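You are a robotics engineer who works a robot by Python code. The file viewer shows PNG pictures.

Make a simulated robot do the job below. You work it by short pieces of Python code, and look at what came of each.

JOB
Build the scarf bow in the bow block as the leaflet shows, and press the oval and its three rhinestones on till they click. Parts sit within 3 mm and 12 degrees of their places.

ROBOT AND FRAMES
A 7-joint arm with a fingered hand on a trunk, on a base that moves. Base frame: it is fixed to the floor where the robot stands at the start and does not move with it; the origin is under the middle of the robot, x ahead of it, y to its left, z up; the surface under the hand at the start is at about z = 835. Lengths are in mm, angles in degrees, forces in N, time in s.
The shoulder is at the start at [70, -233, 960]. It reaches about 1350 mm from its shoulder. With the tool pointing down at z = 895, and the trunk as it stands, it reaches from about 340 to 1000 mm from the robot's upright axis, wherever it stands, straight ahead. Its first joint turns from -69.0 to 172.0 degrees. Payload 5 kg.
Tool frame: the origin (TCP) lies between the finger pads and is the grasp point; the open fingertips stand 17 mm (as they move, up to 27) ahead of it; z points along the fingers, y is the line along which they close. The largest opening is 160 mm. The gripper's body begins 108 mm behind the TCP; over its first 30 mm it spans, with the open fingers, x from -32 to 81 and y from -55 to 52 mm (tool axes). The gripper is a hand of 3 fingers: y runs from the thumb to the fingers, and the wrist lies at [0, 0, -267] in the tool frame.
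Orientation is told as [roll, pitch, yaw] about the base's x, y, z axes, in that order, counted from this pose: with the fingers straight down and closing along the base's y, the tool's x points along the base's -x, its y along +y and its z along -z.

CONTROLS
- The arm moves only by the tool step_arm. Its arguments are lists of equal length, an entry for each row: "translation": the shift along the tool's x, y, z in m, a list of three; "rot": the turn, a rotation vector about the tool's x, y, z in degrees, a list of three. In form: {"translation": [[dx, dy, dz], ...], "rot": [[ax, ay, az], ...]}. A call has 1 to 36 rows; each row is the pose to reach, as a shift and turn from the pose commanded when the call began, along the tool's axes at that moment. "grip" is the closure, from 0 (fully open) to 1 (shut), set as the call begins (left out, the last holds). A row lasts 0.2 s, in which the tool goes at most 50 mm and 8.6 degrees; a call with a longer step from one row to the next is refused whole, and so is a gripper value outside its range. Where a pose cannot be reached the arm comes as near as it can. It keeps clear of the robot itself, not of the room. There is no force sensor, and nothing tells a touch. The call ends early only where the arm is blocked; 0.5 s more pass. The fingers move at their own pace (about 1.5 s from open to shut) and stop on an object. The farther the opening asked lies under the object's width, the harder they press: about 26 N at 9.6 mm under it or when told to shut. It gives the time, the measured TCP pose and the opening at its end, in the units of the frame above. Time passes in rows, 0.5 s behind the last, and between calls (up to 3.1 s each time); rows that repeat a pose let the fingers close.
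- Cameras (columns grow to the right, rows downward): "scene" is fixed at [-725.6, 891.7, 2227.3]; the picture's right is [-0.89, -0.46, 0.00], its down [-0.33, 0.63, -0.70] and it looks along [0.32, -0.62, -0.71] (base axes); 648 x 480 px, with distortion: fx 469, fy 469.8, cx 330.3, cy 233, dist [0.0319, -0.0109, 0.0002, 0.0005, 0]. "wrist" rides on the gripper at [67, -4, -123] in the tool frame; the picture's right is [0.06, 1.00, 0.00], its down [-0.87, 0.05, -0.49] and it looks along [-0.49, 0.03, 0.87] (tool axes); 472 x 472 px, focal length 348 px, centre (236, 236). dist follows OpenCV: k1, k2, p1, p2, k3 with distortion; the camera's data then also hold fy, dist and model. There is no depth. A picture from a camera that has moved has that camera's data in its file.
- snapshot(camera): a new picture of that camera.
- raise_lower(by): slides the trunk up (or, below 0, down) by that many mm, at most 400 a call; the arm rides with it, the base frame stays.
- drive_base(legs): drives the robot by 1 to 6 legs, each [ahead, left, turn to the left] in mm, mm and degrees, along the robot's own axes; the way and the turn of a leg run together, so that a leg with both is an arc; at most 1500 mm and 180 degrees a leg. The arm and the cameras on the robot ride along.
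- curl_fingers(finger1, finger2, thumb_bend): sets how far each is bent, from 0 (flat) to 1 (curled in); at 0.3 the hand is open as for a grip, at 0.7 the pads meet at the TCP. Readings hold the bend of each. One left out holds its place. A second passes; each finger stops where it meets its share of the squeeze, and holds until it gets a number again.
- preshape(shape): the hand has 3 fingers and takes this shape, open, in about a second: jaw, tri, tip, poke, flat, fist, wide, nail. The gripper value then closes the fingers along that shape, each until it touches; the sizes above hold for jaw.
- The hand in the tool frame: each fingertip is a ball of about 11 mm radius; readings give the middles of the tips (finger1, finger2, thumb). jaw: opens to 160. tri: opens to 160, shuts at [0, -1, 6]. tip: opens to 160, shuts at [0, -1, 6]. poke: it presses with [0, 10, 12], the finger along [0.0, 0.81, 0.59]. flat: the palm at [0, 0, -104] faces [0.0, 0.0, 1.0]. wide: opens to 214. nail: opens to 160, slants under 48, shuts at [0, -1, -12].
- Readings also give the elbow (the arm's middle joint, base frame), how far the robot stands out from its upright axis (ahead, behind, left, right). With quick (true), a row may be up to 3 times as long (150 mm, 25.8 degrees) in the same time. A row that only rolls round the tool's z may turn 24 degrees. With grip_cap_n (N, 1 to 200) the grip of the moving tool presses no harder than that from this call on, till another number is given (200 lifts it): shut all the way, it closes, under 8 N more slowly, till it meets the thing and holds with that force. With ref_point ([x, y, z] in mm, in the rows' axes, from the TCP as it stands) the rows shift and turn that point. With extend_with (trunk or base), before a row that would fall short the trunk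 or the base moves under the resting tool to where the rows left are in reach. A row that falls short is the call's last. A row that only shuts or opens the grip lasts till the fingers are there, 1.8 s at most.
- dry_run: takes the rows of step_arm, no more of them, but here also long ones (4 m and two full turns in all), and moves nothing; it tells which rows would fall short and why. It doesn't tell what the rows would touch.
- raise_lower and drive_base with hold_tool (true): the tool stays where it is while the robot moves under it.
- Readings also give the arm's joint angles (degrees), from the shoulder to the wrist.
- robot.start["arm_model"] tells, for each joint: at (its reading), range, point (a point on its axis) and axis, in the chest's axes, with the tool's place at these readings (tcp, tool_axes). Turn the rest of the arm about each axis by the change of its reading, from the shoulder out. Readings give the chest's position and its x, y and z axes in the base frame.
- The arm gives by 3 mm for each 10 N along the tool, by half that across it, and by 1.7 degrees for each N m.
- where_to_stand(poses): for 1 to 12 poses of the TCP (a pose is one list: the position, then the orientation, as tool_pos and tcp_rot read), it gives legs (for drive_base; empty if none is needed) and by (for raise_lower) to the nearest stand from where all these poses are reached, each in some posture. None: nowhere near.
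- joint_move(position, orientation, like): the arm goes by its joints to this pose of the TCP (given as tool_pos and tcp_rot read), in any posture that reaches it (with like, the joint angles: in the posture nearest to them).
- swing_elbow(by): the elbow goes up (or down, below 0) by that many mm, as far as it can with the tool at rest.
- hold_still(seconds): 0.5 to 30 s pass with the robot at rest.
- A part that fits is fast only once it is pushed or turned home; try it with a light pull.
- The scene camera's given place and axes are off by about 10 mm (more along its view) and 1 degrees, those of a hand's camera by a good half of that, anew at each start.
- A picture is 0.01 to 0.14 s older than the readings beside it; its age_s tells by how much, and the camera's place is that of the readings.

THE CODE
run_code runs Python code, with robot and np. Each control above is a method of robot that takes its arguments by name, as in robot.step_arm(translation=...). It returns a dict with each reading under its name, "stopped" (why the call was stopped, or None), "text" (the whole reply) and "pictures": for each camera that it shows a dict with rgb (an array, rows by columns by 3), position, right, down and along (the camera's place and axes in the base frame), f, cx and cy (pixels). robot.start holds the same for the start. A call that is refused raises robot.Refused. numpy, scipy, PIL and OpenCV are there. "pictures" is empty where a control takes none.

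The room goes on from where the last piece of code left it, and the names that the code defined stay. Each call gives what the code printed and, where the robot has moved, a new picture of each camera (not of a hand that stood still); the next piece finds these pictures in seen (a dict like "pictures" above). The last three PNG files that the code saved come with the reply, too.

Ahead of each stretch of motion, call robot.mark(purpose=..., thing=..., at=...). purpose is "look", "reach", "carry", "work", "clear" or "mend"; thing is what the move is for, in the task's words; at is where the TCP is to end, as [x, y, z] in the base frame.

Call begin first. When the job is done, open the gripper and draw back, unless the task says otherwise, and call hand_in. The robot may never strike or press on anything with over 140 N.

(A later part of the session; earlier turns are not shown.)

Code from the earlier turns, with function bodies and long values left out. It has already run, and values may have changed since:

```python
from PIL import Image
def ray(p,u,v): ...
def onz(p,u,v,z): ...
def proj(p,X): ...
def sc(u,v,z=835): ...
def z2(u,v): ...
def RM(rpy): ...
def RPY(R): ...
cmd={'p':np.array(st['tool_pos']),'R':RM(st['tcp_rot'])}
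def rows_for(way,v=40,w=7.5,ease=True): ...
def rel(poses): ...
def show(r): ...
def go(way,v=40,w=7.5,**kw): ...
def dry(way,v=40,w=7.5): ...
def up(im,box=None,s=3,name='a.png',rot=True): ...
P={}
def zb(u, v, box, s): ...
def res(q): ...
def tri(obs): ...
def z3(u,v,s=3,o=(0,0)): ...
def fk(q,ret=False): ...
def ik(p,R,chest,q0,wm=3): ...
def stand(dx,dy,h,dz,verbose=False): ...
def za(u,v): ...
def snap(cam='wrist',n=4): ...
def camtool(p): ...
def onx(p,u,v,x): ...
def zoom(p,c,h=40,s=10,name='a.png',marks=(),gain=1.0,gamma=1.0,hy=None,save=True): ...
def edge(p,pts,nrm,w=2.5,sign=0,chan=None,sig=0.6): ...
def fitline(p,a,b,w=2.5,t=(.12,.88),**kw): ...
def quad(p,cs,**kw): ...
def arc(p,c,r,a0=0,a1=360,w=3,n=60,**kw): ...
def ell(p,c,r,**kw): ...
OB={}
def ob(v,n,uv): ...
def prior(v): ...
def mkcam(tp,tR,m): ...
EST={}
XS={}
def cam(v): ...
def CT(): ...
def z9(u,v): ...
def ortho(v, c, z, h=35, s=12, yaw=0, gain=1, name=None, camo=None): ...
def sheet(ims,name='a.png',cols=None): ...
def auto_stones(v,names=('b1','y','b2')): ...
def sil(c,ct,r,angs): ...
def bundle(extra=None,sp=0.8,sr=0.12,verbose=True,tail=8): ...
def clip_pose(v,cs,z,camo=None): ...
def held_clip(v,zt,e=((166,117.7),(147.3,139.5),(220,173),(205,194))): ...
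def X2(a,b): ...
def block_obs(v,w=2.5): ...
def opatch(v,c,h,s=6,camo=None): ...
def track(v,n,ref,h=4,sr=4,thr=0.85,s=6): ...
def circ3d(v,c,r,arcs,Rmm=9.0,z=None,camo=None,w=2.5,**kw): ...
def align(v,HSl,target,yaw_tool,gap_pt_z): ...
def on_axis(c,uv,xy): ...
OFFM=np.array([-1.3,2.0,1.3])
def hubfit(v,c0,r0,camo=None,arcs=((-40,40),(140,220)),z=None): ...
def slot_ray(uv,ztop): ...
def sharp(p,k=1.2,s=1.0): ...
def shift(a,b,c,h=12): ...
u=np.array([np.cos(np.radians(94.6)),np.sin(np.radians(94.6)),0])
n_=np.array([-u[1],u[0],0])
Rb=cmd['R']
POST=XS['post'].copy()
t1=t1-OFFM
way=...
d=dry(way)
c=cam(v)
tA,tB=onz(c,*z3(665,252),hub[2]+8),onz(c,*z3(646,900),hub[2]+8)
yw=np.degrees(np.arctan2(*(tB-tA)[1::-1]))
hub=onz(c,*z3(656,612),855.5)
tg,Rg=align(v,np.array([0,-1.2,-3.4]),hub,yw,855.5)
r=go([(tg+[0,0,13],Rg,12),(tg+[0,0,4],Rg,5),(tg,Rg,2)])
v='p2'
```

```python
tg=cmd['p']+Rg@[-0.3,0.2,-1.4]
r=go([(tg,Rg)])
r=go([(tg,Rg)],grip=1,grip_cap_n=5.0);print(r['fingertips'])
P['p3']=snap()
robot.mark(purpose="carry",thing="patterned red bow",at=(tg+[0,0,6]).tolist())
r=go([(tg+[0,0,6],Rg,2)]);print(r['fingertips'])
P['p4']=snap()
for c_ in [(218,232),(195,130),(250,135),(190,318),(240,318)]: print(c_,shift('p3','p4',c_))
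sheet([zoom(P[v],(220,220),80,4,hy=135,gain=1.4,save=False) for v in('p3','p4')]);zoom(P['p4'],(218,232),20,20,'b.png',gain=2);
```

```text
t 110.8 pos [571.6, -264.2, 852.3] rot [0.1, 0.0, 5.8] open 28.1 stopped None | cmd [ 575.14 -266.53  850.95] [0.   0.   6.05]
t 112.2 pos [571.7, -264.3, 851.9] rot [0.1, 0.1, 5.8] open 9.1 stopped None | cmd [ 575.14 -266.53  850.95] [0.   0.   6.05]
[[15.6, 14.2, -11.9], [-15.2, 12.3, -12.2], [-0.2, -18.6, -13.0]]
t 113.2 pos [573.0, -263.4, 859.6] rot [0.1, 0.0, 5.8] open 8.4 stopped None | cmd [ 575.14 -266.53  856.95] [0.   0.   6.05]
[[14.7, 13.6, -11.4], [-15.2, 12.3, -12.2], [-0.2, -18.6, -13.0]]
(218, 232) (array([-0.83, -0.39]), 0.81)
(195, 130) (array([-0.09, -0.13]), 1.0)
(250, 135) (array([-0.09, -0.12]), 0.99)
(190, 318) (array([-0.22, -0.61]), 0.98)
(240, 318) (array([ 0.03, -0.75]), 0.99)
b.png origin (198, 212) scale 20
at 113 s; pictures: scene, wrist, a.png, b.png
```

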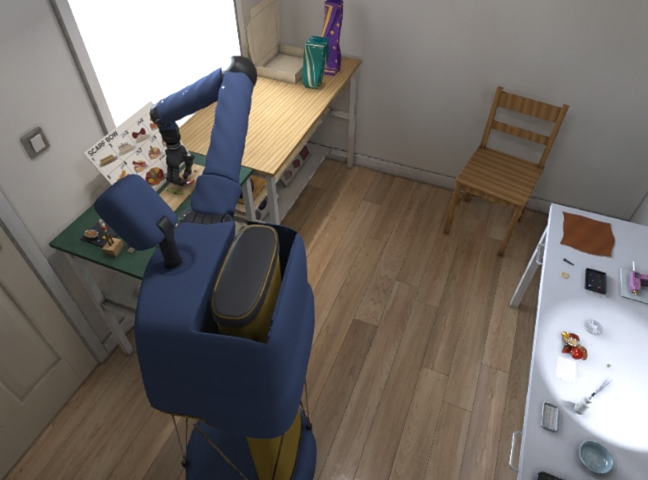

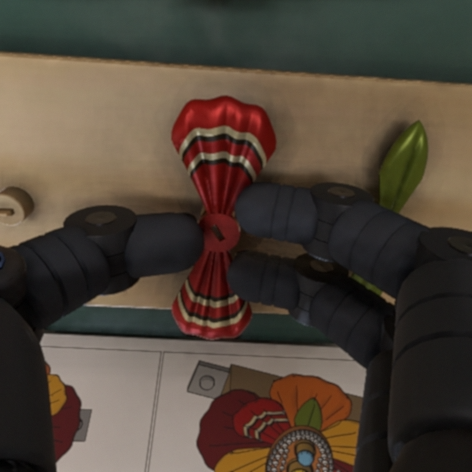

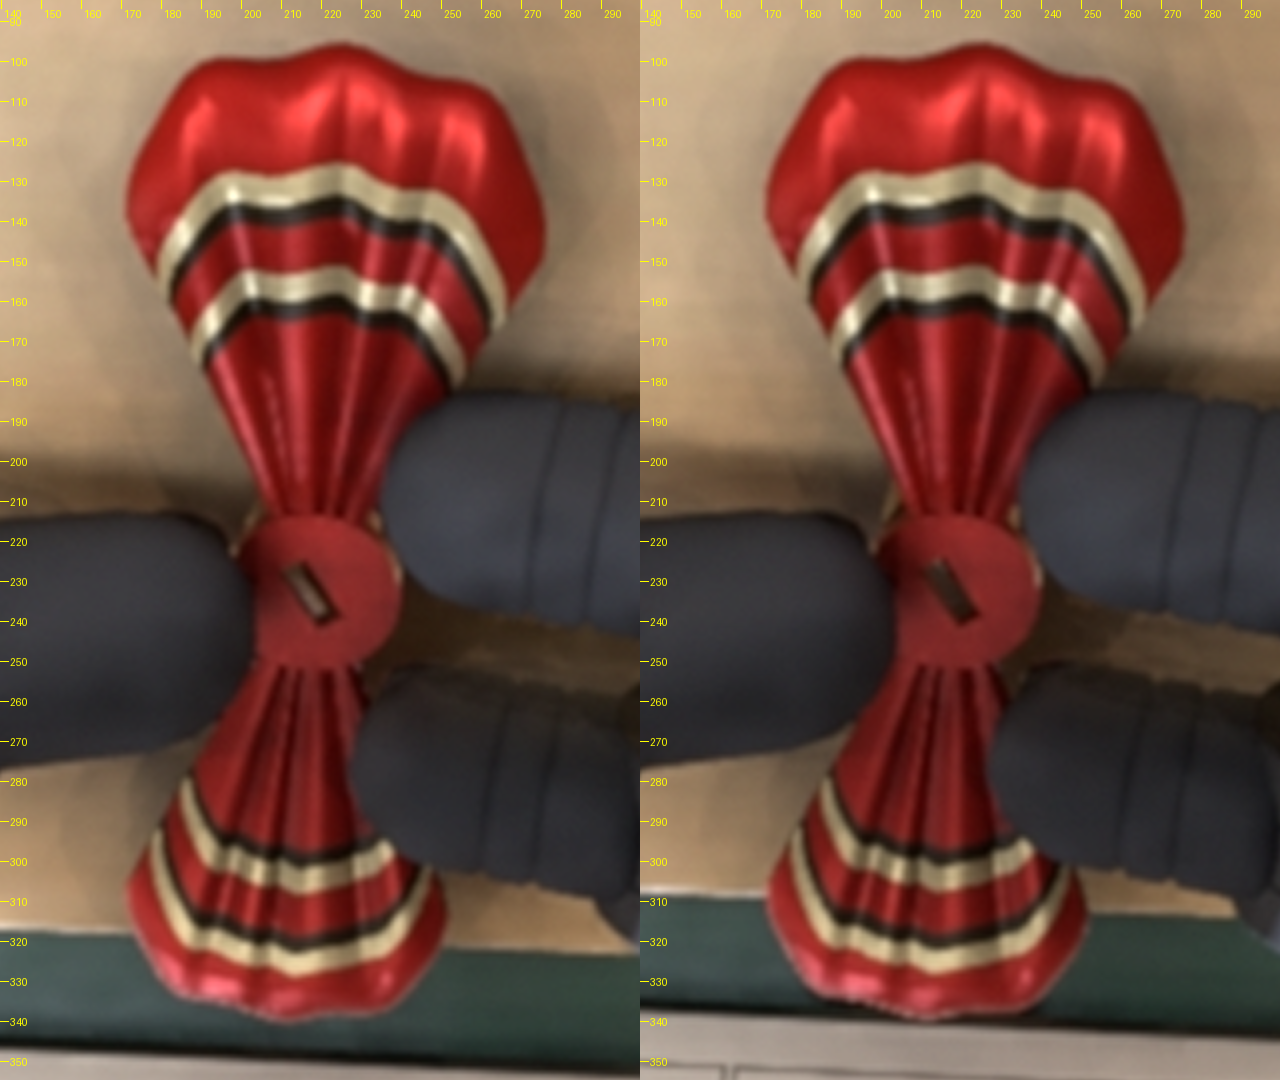

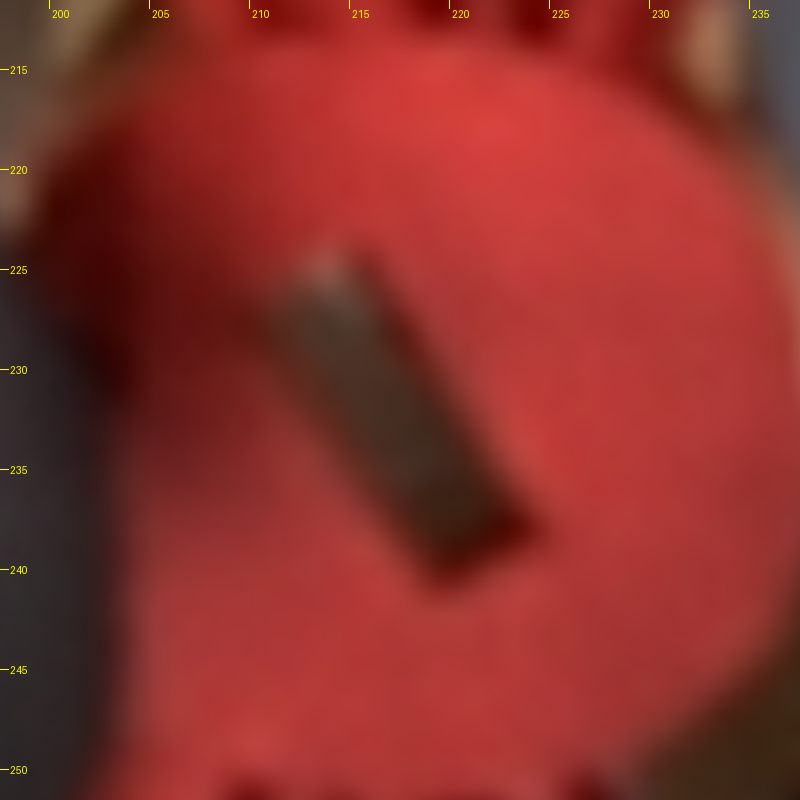

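```python
C=CT()
HS,M,dr=slot_ray((217.5,232.5),-3.6)
tA,tB=onz(C,225,95,-11.5),onz(C,211,339,-11.5);a_t=np.degrees(np.arctan2(*(tA-tB)[1::-1]));print(HS,a_t,(tA+tB)/2)
A,B=onz(C,222.2,239.8,-3.6),onz(C,212.8,225.2,-3.6);print('slot',np.degrees(np.arctan2(*(B-A)[1::-1])))
OFFB=np.array([-1.7,2.5,1.6])
Rb=RM([0,0,59.6+a_t+0.15]);tb=POST-Rb@(M+dr*6.0)-OFFB;print(tb)
way=[(tg+[-4,0,32],Rg,13),(tg+[-45,-6,60],RM([0,0,22]),30),(tb+[22,4,22],RM([0,0,54]),30),(tb+[2,0,11],Rb,16),(tb,Rb,6)]
d=dry(way)
if 'every row' in d['text']:
    robot.mark(purpose="carry",thing="patterned red bow",at=tb.tolist())
    r=go(way);print(r['fingertips'])
    P['p5']=snap(n=8);up(P['p5']['rgb'],None,3,rot=False)
    for c_ in [(195,130),(250,135),(190,318),(240,318)]: print(c_,shift('p4','p5',c_))
    v='p5'
    for n in('tab0','tab1'): track(v,n,'b4',h=4,sr=4,thr=.7)
    track(v,'ghub','b4',h=7,sr=4,thr=.7);track(v,'leafBL','b1',h=5,sr=5,thr=.7)
    bundle(tail=1);POST=XS['post'].copy()
    tp,tR=EST[v];c=cam(v);pt=tR.T@(POST-tp);print('post in tool',pt,'wanted',M+dr*(pt[2]-M[2]))
    zoom(P[v],(218,232),16,26,'b.png',gain=1.8,marks=[proj(c,POST+u*a+n_*b_) for a in(-2.5,0,2.5) for b_ in(-.75,.75)]+[(*proj(C,M),(255,0,0))]);
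```

```text
[-0.21 -1.49 -3.6 ] 0.8483844501442498 [  0.65  -1.56 -11.5 ]
slot -31.708569548685396
[ 432.39 -291.    889.89]
every row is in reach
fingertips at the last pose, as now bent (base frame): [[411.0, -295.0, 902.0], [427.0, -270.0, 903.0], [447.0, -298.0, 905.0]]
t 116.6 pos [429.9, -289.5, 890.7] rot [-0.1, 0.2, 60.1] open 8.1 stopped None | cmd [ 432.39 -291.    889.89] [ 0.   0.  60.6]
[[14.7, 13.6, -11.4], [-15.2, 12.3, -12.2], [-0.2, -18.6, -13.0]]
(195, 130) (array([-0.15, -0.27]), 0.79)
(250, 135) (array([-0.69, -0.09]), 0.9)
(190, 318) (array([ 0.39, -0.41]), 0.77)
(240, 318) (array([ 0.88, -0.98]), 0.84)
   tab0 [-0.25 -0.69] 1.0
   tab1 [-0.62 -0.7 ] 0.99
   ghub [-1.15 -3.34] 0.98
mount [ 2.36  4.2  -4.98 -0.01  0.41  0.2  -0.05] +- [0.32 0.29 0.43 0.08 0.07 0.05 0.1 ] cost 165.3
tabc [816.9  263.12 832.77] max err 1.3 hi
leafBR [ 673.45 -444.39  841.92] max err 1.3 y9
grid1 [ 663.85 -284.82  847.27] max err 1.2 leaf
yhub [548.88 -24.12 855.28] max err 1.1 c1
post [ 433.79 -286.37  888.04] max err 1.1 b5
p5 est-cmd [-2.45  1.63  2.42] [-0.17 -0.05 -0.23]
post in tool [-4.53 -1.85  4.26] wanted [-3.99 -1.61  4.26]
b.png origin (202, 216) scale 26
at 117 s; pictures: scene, wrist, a.png, b.png
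```

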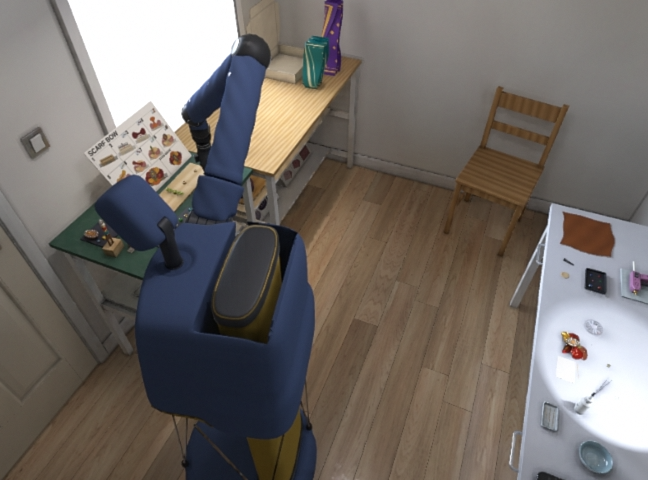

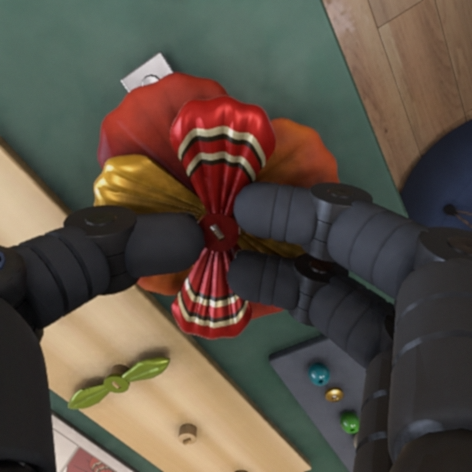

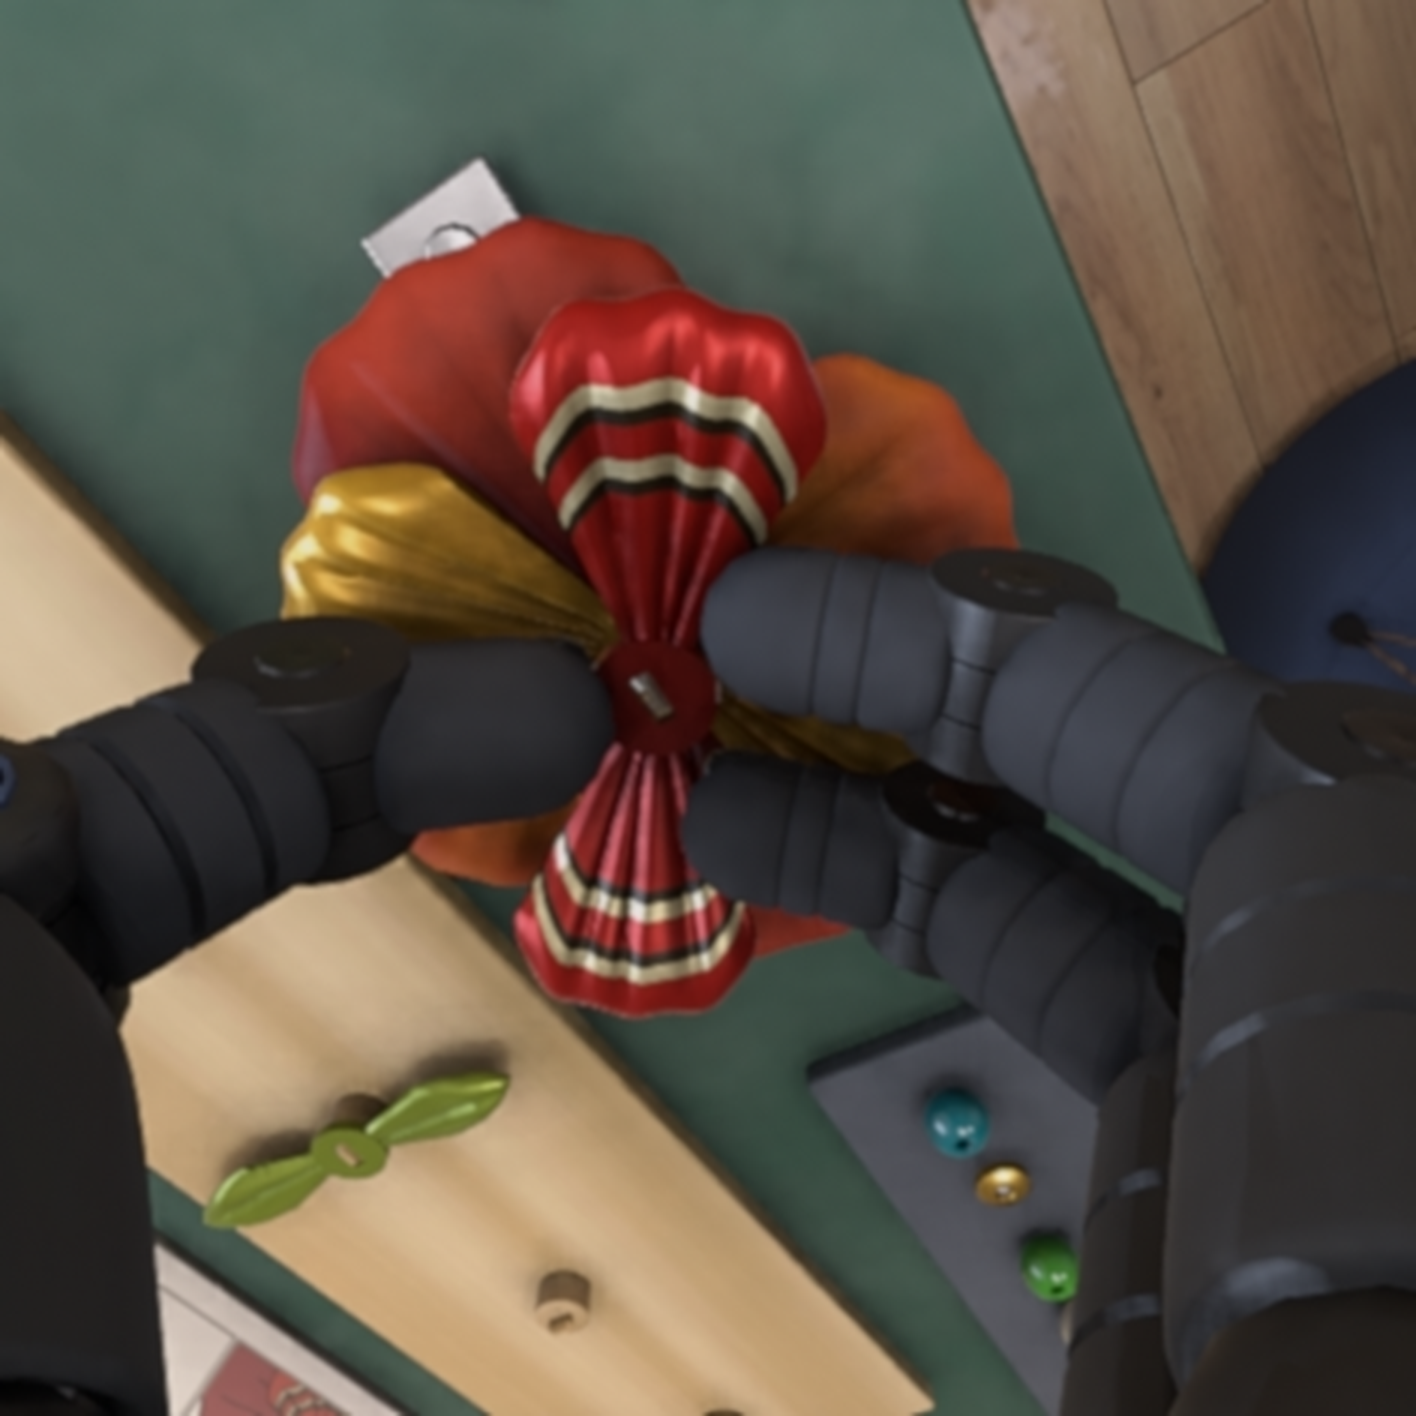

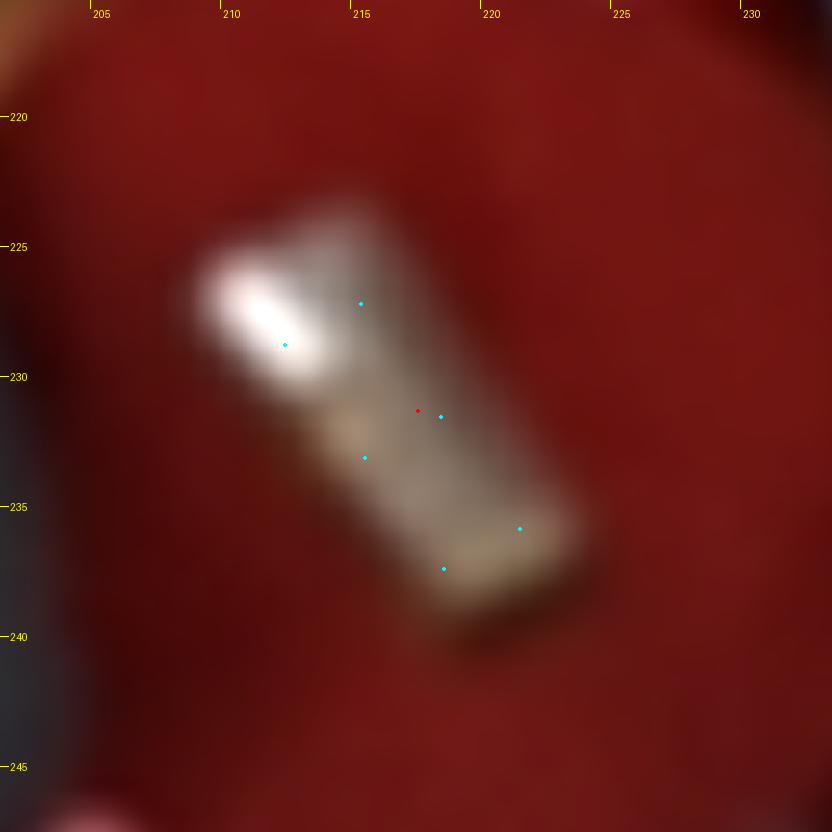

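```python
Rb=cmd['R'];tb=cmd['p']+Rb@np.array([-0.4,-0.6,0])
robot.mark(purpose="carry",thing="patterned red bow",at=(tb+Rb@dr*3.8).tolist())
r=go([(tb+Rb@dr*3.8,Rb,1.6)])
v='p6';P[v]=snap(n=8)
for n in('tab0','tab1'): track(v,n,'p5',h=4,sr=4,thr=.7)
track(v,'ghub','p5',h=7,sr=4,thr=.7)
bundle(tail=1);POST=XS['post'].copy()
tp,tR=EST[v];c=cam(v);pt=tR.T@(POST-tp);print('post in tool',pt,'wanted',M+dr*(pt[2]-M[2]))
zoom(P[v],(218,232),16,26,'b.png',gain=1.8,marks=[proj(c,POST+u*a+n_*b_) for a in(-2.5,0,2.5) for b_ in(-.75,.75)]+[(*proj(C,M),(255,0,0))]);
```

```text
t 117.6 pos [430.9, -287.3, 888.0] rot [-0.1, 0.1, 60.6] open 8.1 stopped None | cmd [ 434.2  -289.15  886.09] [ 0.   0.  60.6]
   tab0 [-0.13  0.24] 1.0
   tab1 [-0.24  0.2 ] 1.0
   ghub [ 0.5  -0.11] 0.94
mount [ 2.33  4.18 -4.96 -0.    0.42  0.19 -0.04] +- [0.31 0.29 0.42 0.08 0.07 0.05 0.1 ] cost 166.6
tabc [816.88 263.14 832.74] max err 1.3 hi
leafBR [ 673.45 -444.39  841.89] max err 1.3 y9
grid1 [ 663.87 -284.83  847.22] max err 1.2 leaf
yhub [548.92 -24.13 855.25] max err 1.1 c1
post [ 433.78 -286.37  888.11] max err 1.1 b5
p6 est-cmd [-2.67  2.14  1.98] [-0.17  0.03  0.2 ]
post in tool [-1.67 -1.65 -0.05] wanted [-1.62 -1.53 -0.05]
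b.png origin (202, 216) scale 26
at 118 s; pictures: scene, wrist, b.png
```

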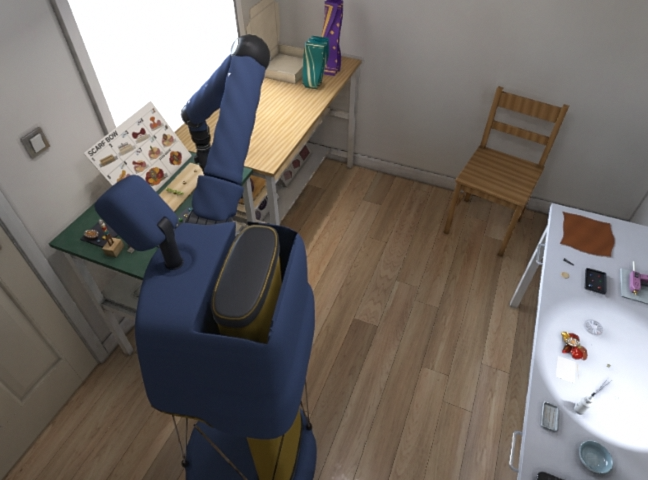

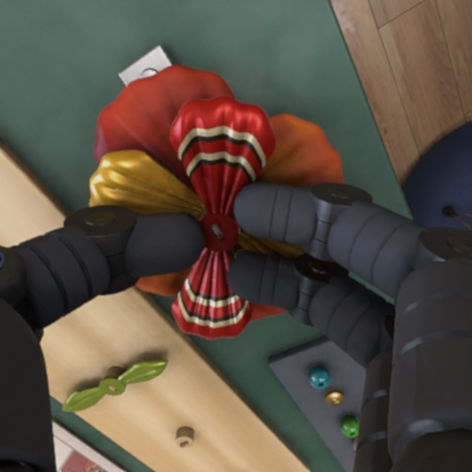

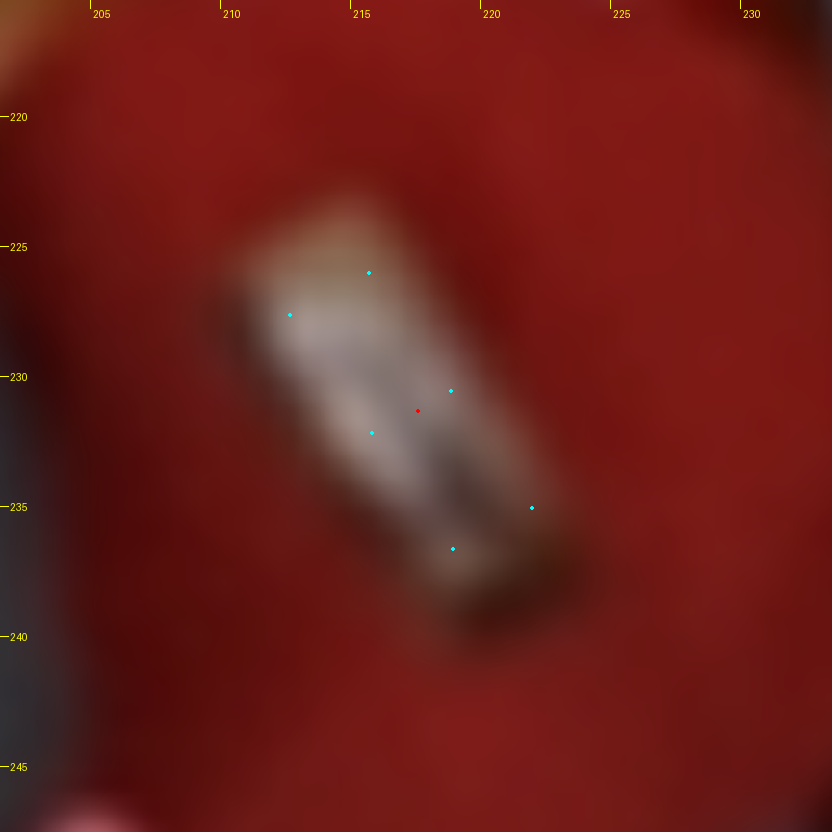

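```python
t0=cmd['p']+Rb@(np.array([-0.15,-0.2,0])+dr*2.4);tb=t0-[0,0,3.6]
robot.mark(purpose="carry",thing="patterned red bow",at=tb.tolist())
r=go([(t0,Rb,1.5),(t0,Rb),(tb,Rb,1.3)]);print(r['chest axes'],r['fingertips'])
v='p7';P[v]=snap(n=8)
for c_ in [(195,130),(250,135),(190,318),(240,318)]: print(c_,shift('p6',v,c_))
sheet([zoom(P[v],(218,232),20,16,save=False,gain=1.8),zoom(P[v],(218,205),140,3,save=False,gain=1.2,hy=150)])
```

```text
t 119.0 pos [433.2, -285.7, 881.7] rot [-0.1, 0.1, 60.6] open 8.1 stopped None | cmd [ 435.13 -287.99  880.09] [ 0.   0.  60.6]
[[0.9492, 0.3148, -0.0011], [-0.3148, 0.9491, 0.0061], [0.0029, -0.0055, 1.0]] [[14.5, 14.6, -12.2], [-15.2, 12.3, -12.2], [-0.2, -18.6, -13.0]]
(195, 130) (array([0.03, 0.02]), 1.0)
(250, 135) (array([ 0.02, -0.01]), 1.0)
(190, 318) (array([ 0.05, -0.06]), 1.0)
(240, 318) (array([ 0.02, -0.01]), 1.0)
at 119 s; pictures: scene, wrist, a.png
```

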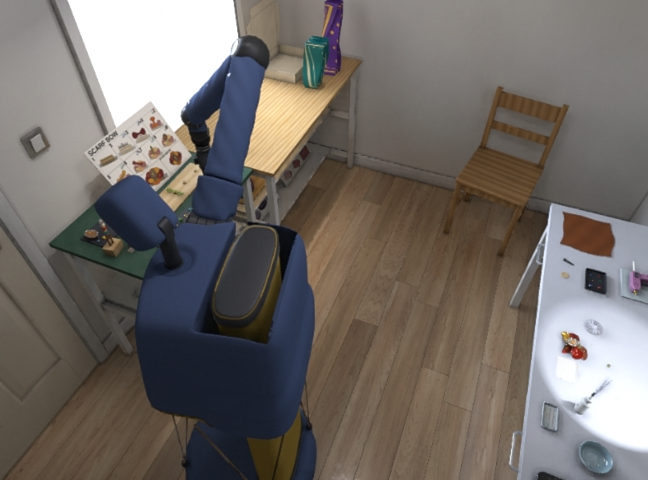

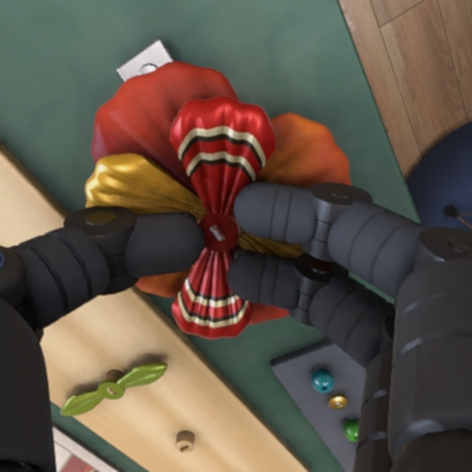

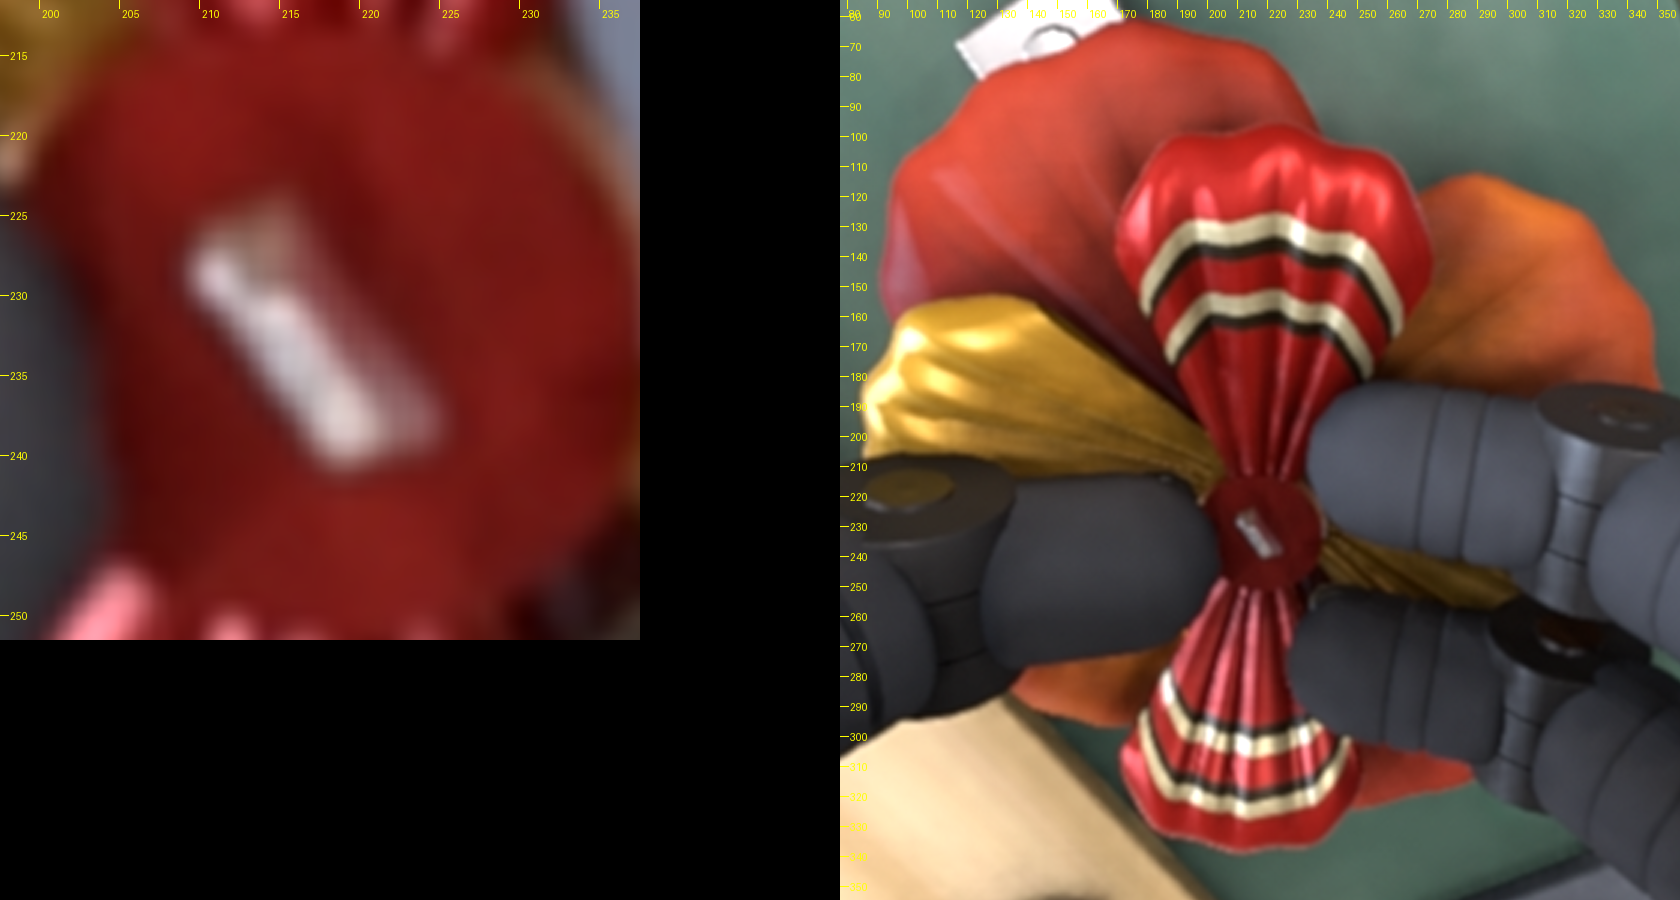

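```python
robot.mark(purpose="clear",thing="patterned red bow",at=(tb+[0,0,14]).tolist())
r=go([(tb,Rb),(tb,Rb),(tb+[0,0,0.7],Rb),(tb+[0,0,2],Rb),(tb+[0,0,14],Rb,6)],grip=0.84)
v='p8';P[v]=snap(n=8)
for n in('tab0','tab1'): track(v,n,'p6',h=4,sr=4,thr=.7)
track(v,'ghub','p6',h=7,sr=4,thr=.7)
sheet([zoom(P[v],(218,220),26,13,save=False,gain=1.8),zoom(P[v],(218,195),140,3,save=False,gain=1.2,hy=150)])
```

```text
t 121.5 pos [433.3, -285.3, 896.7] rot [-0.1, 0.1, 60.6] open 25.2 stopped None | cmd [ 435.13 -287.99  894.09] [ 0.   0.  60.6]
   tab0 [-0.09 -0.37] 1.0
   tab1 [-0.02 -0.48] 1.0
   ghub [ 0.36 -0.74] 0.98
at 121 s; pictures: scene, wrist, a.png
```

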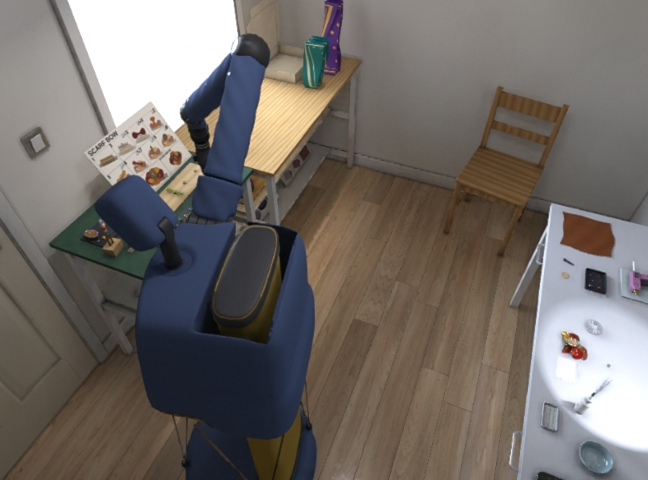

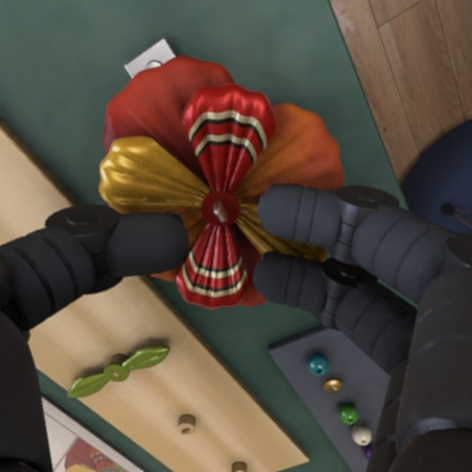

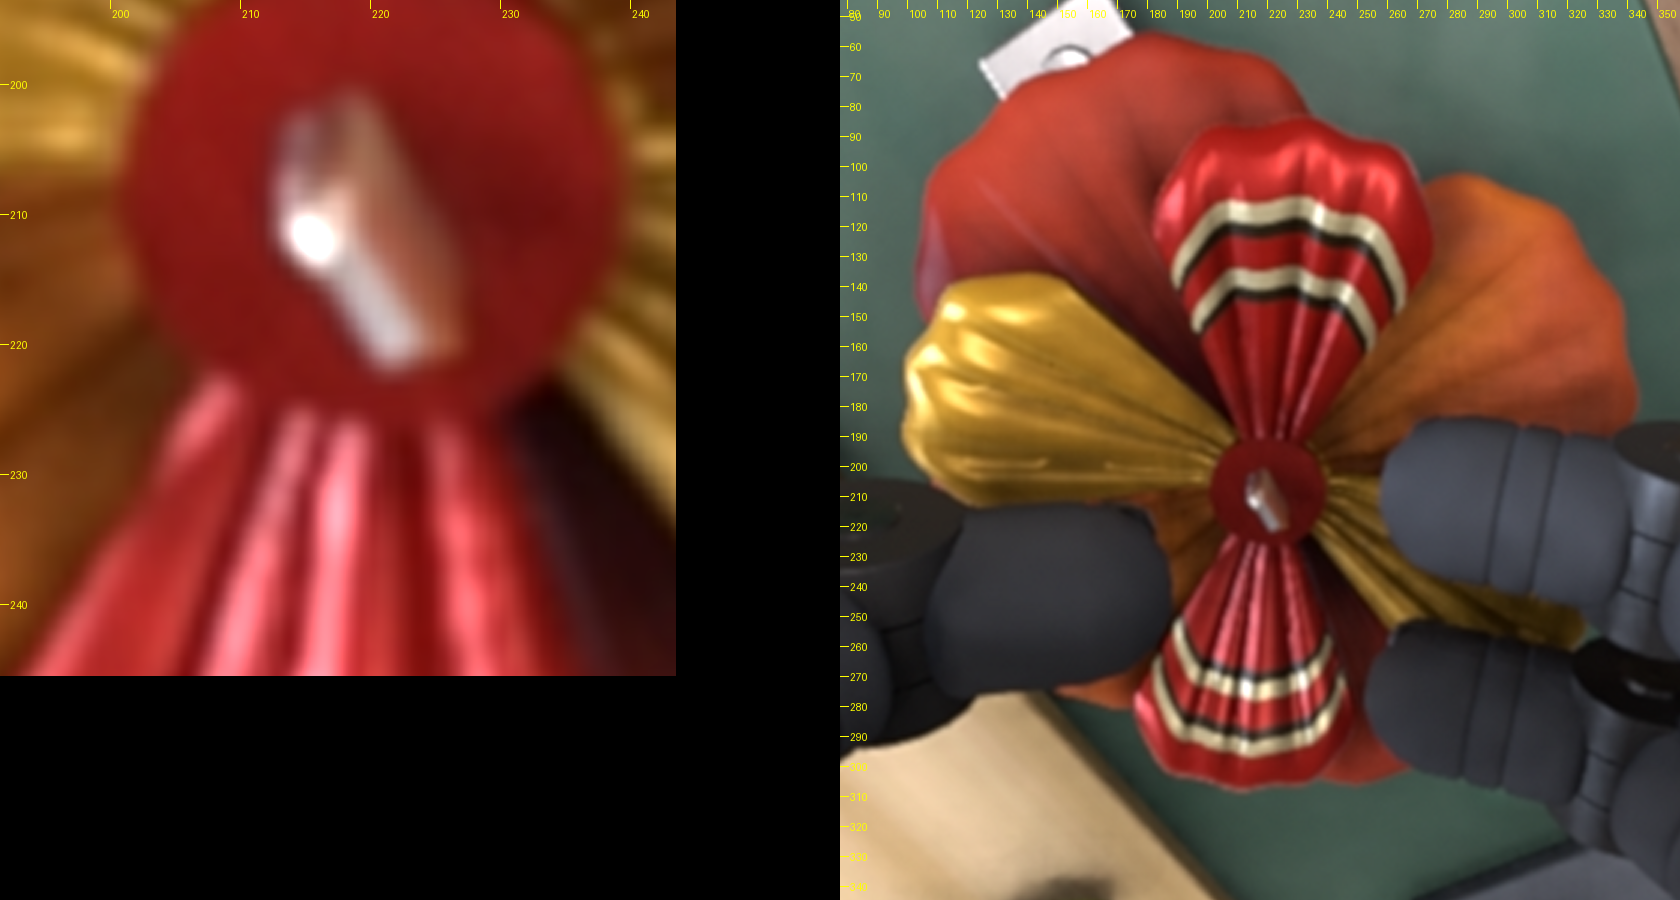

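```python
import inspect
ims=[Image.fromarray(P[k]['rgb']) for k in ['p1','p2','p3','p4','p5','p8']]
W=Image.new('RGB',(472*3,472*2))
for i,im in enumerate(ims): W.paste(im,(472*(i%3),472*(i//3)))
W.save('a.png')
for k in ['p1','p2','p3','p4','p5','p6','p7','p8']:
    print(k,P[k]['cmd'][0],np.round(RPY(P[k]['cmd'][1]),1),P[k]['tool'][0], np.round(EST[k][0],1) if k in EST else None,P[k]['q'])
sc=snap('scene',4);P['sc1']=sc
Image.fromarray(sc['rgb']).resize((1296,960),Image.BICUBIC).save('b.png')
```

```text
p1 [ 575.1  -265.86  876.7 ] [0.  0.  5.5] [ 573.5 -263.8  879.5] [ 573.5 -263.   879.2] [4.6, 118.2, -35.4, 103.0, -54.6, 20.6, 22.7]
p2 [ 574.86 -266.76  849.55] [0. 0. 6.] [ 573.3 -264.7  850.6] [ 573.4 -264.2  850.4] [2.9, 116.4, -35.8, 102.5, -53.0, 18.9, 22.3]
p3 [ 575.14 -266.53  850.95] [0. 0. 6.] [ 571.7 -264.3  851.9] None [3.0, 116.6, -35.9, 102.7, -53.0, 19.0, 22.4]
p4 [ 575.14 -266.53  856.95] [0. 0. 6.] [ 573.  -263.4  859.6] None [3.4, 117.0, -35.8, 102.8, -53.2, 19.4, 22.4]
p5 [ 432.39 -291.    889.89] [ 0.   0.  60.6] [ 429.9 -289.5  890.7] [ 430.  -289.3  892.3] [12.3, 131.3, -57.4, 116.2, -38.0, 20.4, -31.5]
p6 [ 434.2  -289.15  886.09] [ 0.   0.  60.6] [ 430.9 -287.3  888. ] [ 431.5 -287.   888.1] [12.0, 130.9, -57.1, 116.2, -38.0, 20.1, -31.8]
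p7 [ 435.13 -287.99  880.09] [ 0.   0.  60.6] [ 433.2 -285.7  881.7] None [11.8, 130.4, -56.9, 116.1, -38.1, 19.7, -31.6]
p8 [ 435.13 -287.99  894.09] [ 0.   0.  60.6] [ 433.3 -285.3  896.7] None [12.1, 131.5, -56.5, 116.4, -38.4, 20.7, -31.6]
at 121 s; pictures: a.png, b.png
```

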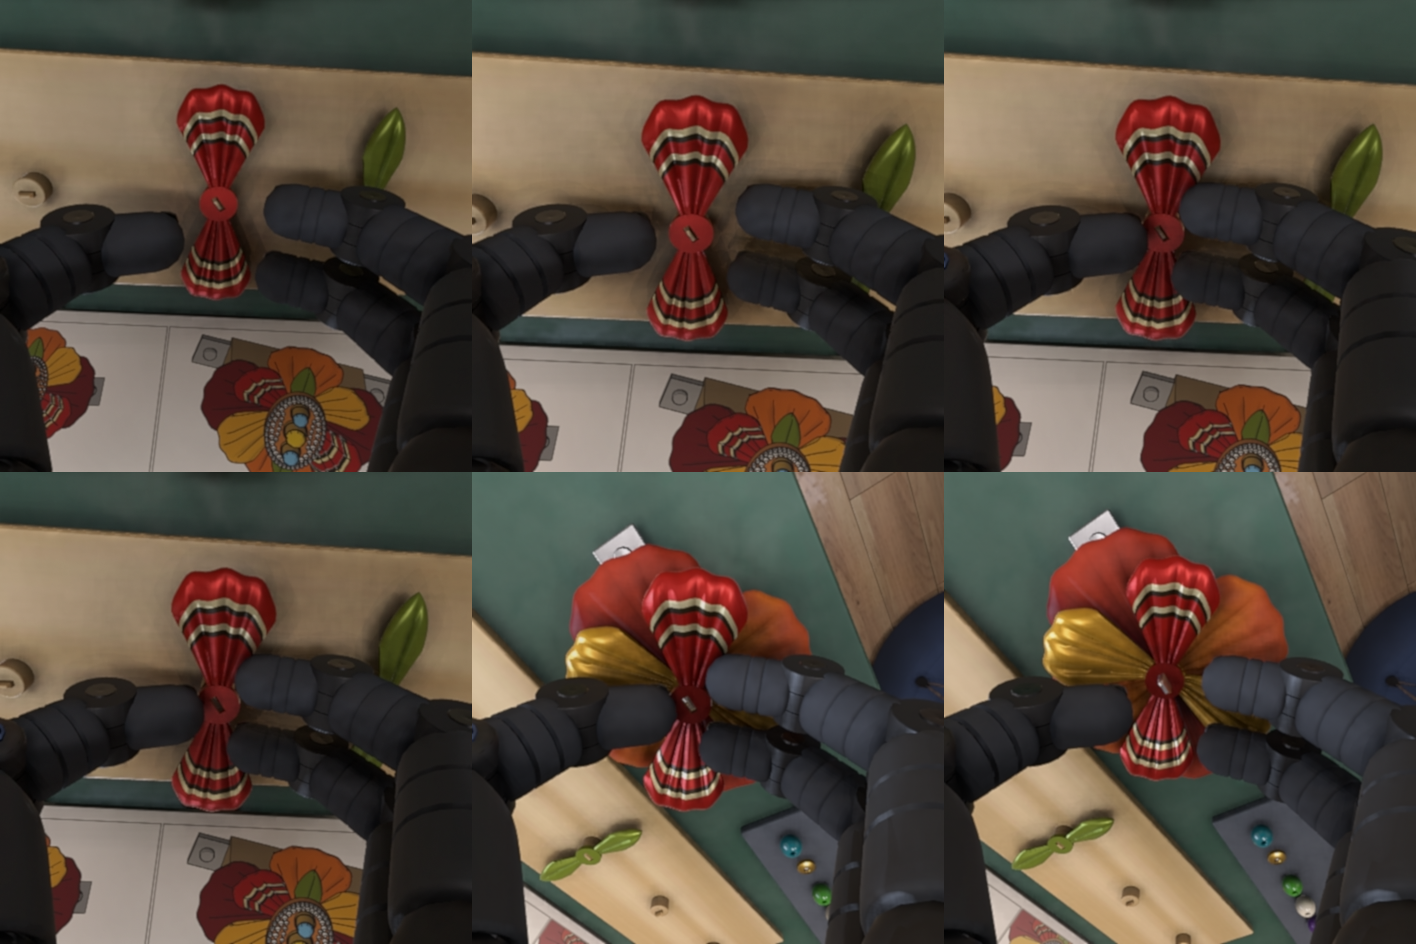

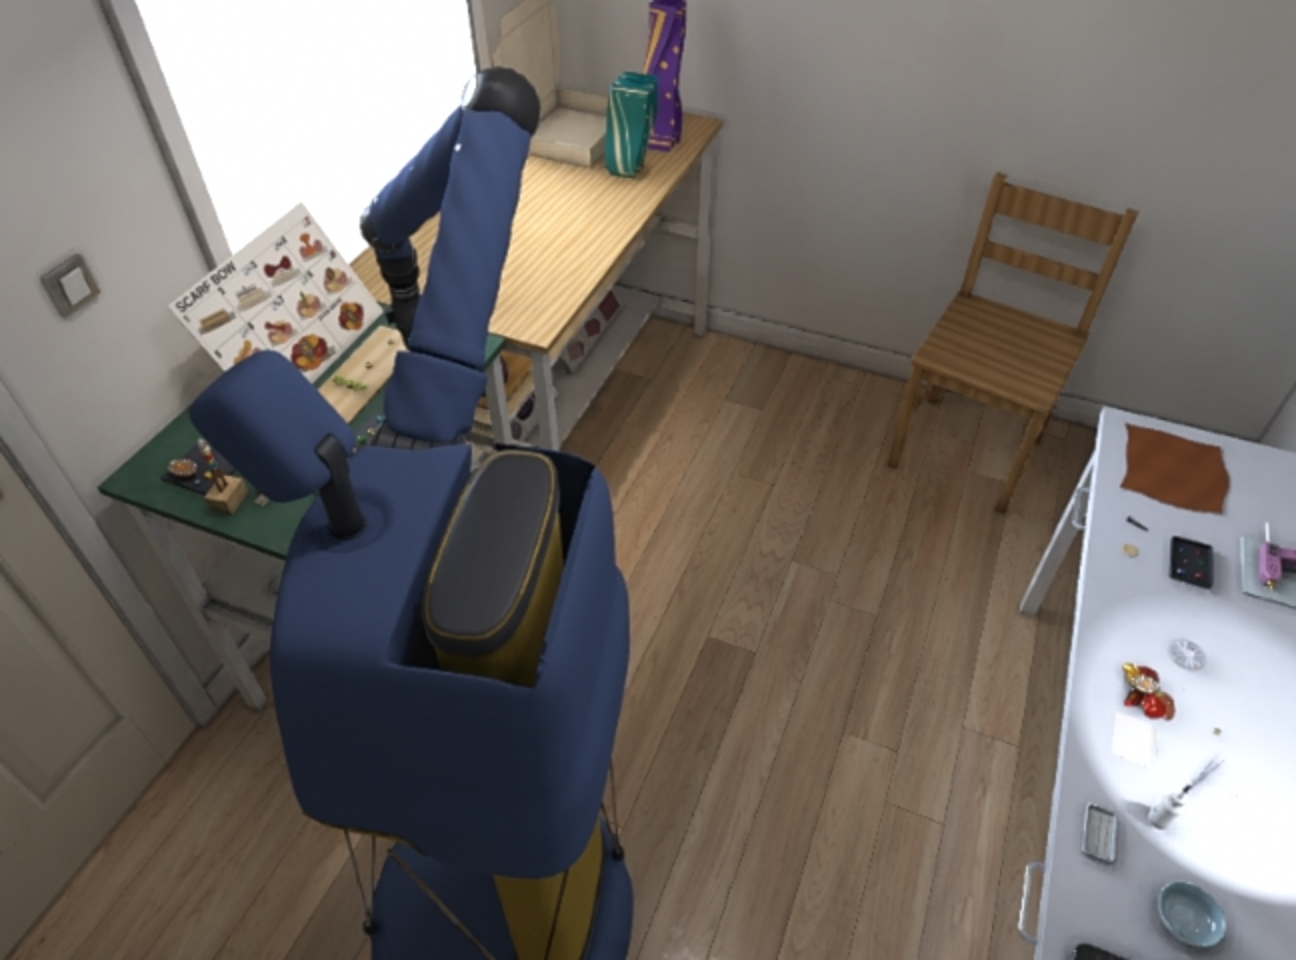

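```python
bundle(tail=4)
g=XS['ghub'];print(g,XS['gtip'],XS['gtip2'])
R=RM([0,0,5.3])
hov=np.array([g[0]+1.1,g[1]-1.0,876.7])
robot.mark(purpose='reach',thing='green leaves',at=[float(g[0]),float(g[1]),852.0])
way=[(cmd['p']+[4,3,14],cmd['R'],14),((hov[0]-25,hov[1]-18,908),RM([0,0,12]),40),((hov[0],hov[1],890),R,25),(hov,R,14)]
r=go(way,grip=0.82)
P['g1']=snap()
up(P['g1']['rgb'],None,2.5,'a.png',rot=False)
zoom(P['g1'],(218,205),40,10,'b.png',gain=1.4)
```

```text
mount [ 2.3   4.16 -4.94  0.    0.42  0.19 -0.04] +- [0.31 0.29 0.42 0.08 0.07 0.05 0.1 ] cost 167.6
tabc [816.87 263.15 832.71] max err 1.3 hi
leafBR [ 673.47 -444.39  841.87] max err 1.3 y9
grid1 [ 663.9  -284.84  847.17] max err 1.2 leaf
yhub [548.95 -24.14 855.21] max err 1.1 c1
post [ 433.79 -286.39  888.12] max err 1.1 b5
p2 est-cmd [-1.44  2.51  0.88] [ 0.08  0.1  -0.31]
p5 est-cmd [-2.41  1.65  2.38] [-0.17 -0.05 -0.27]
p6 est-cmd [-2.65  2.12  1.97] [-0.16  0.03  0.18]
p8 est-cmd [-1.87  3.15  2.98] [-0.09 -0.03  0.22]
[ 566.88 -192.15  854.52] [ 612.36 -188.22  855.9 ] [ 518.72 -196.73  854.23]
t 124.2 pos [566.3, -190.2, 877.3] rot [0.0, 0.0, 5.3] open 27.7 stopped None | cmd [ 567.98 -193.15  876.7 ] [0.  0.  5.3]
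b.png origin (178, 165) scale 10
at 124 s; pictures: scene, wrist, a.png, b.png
```

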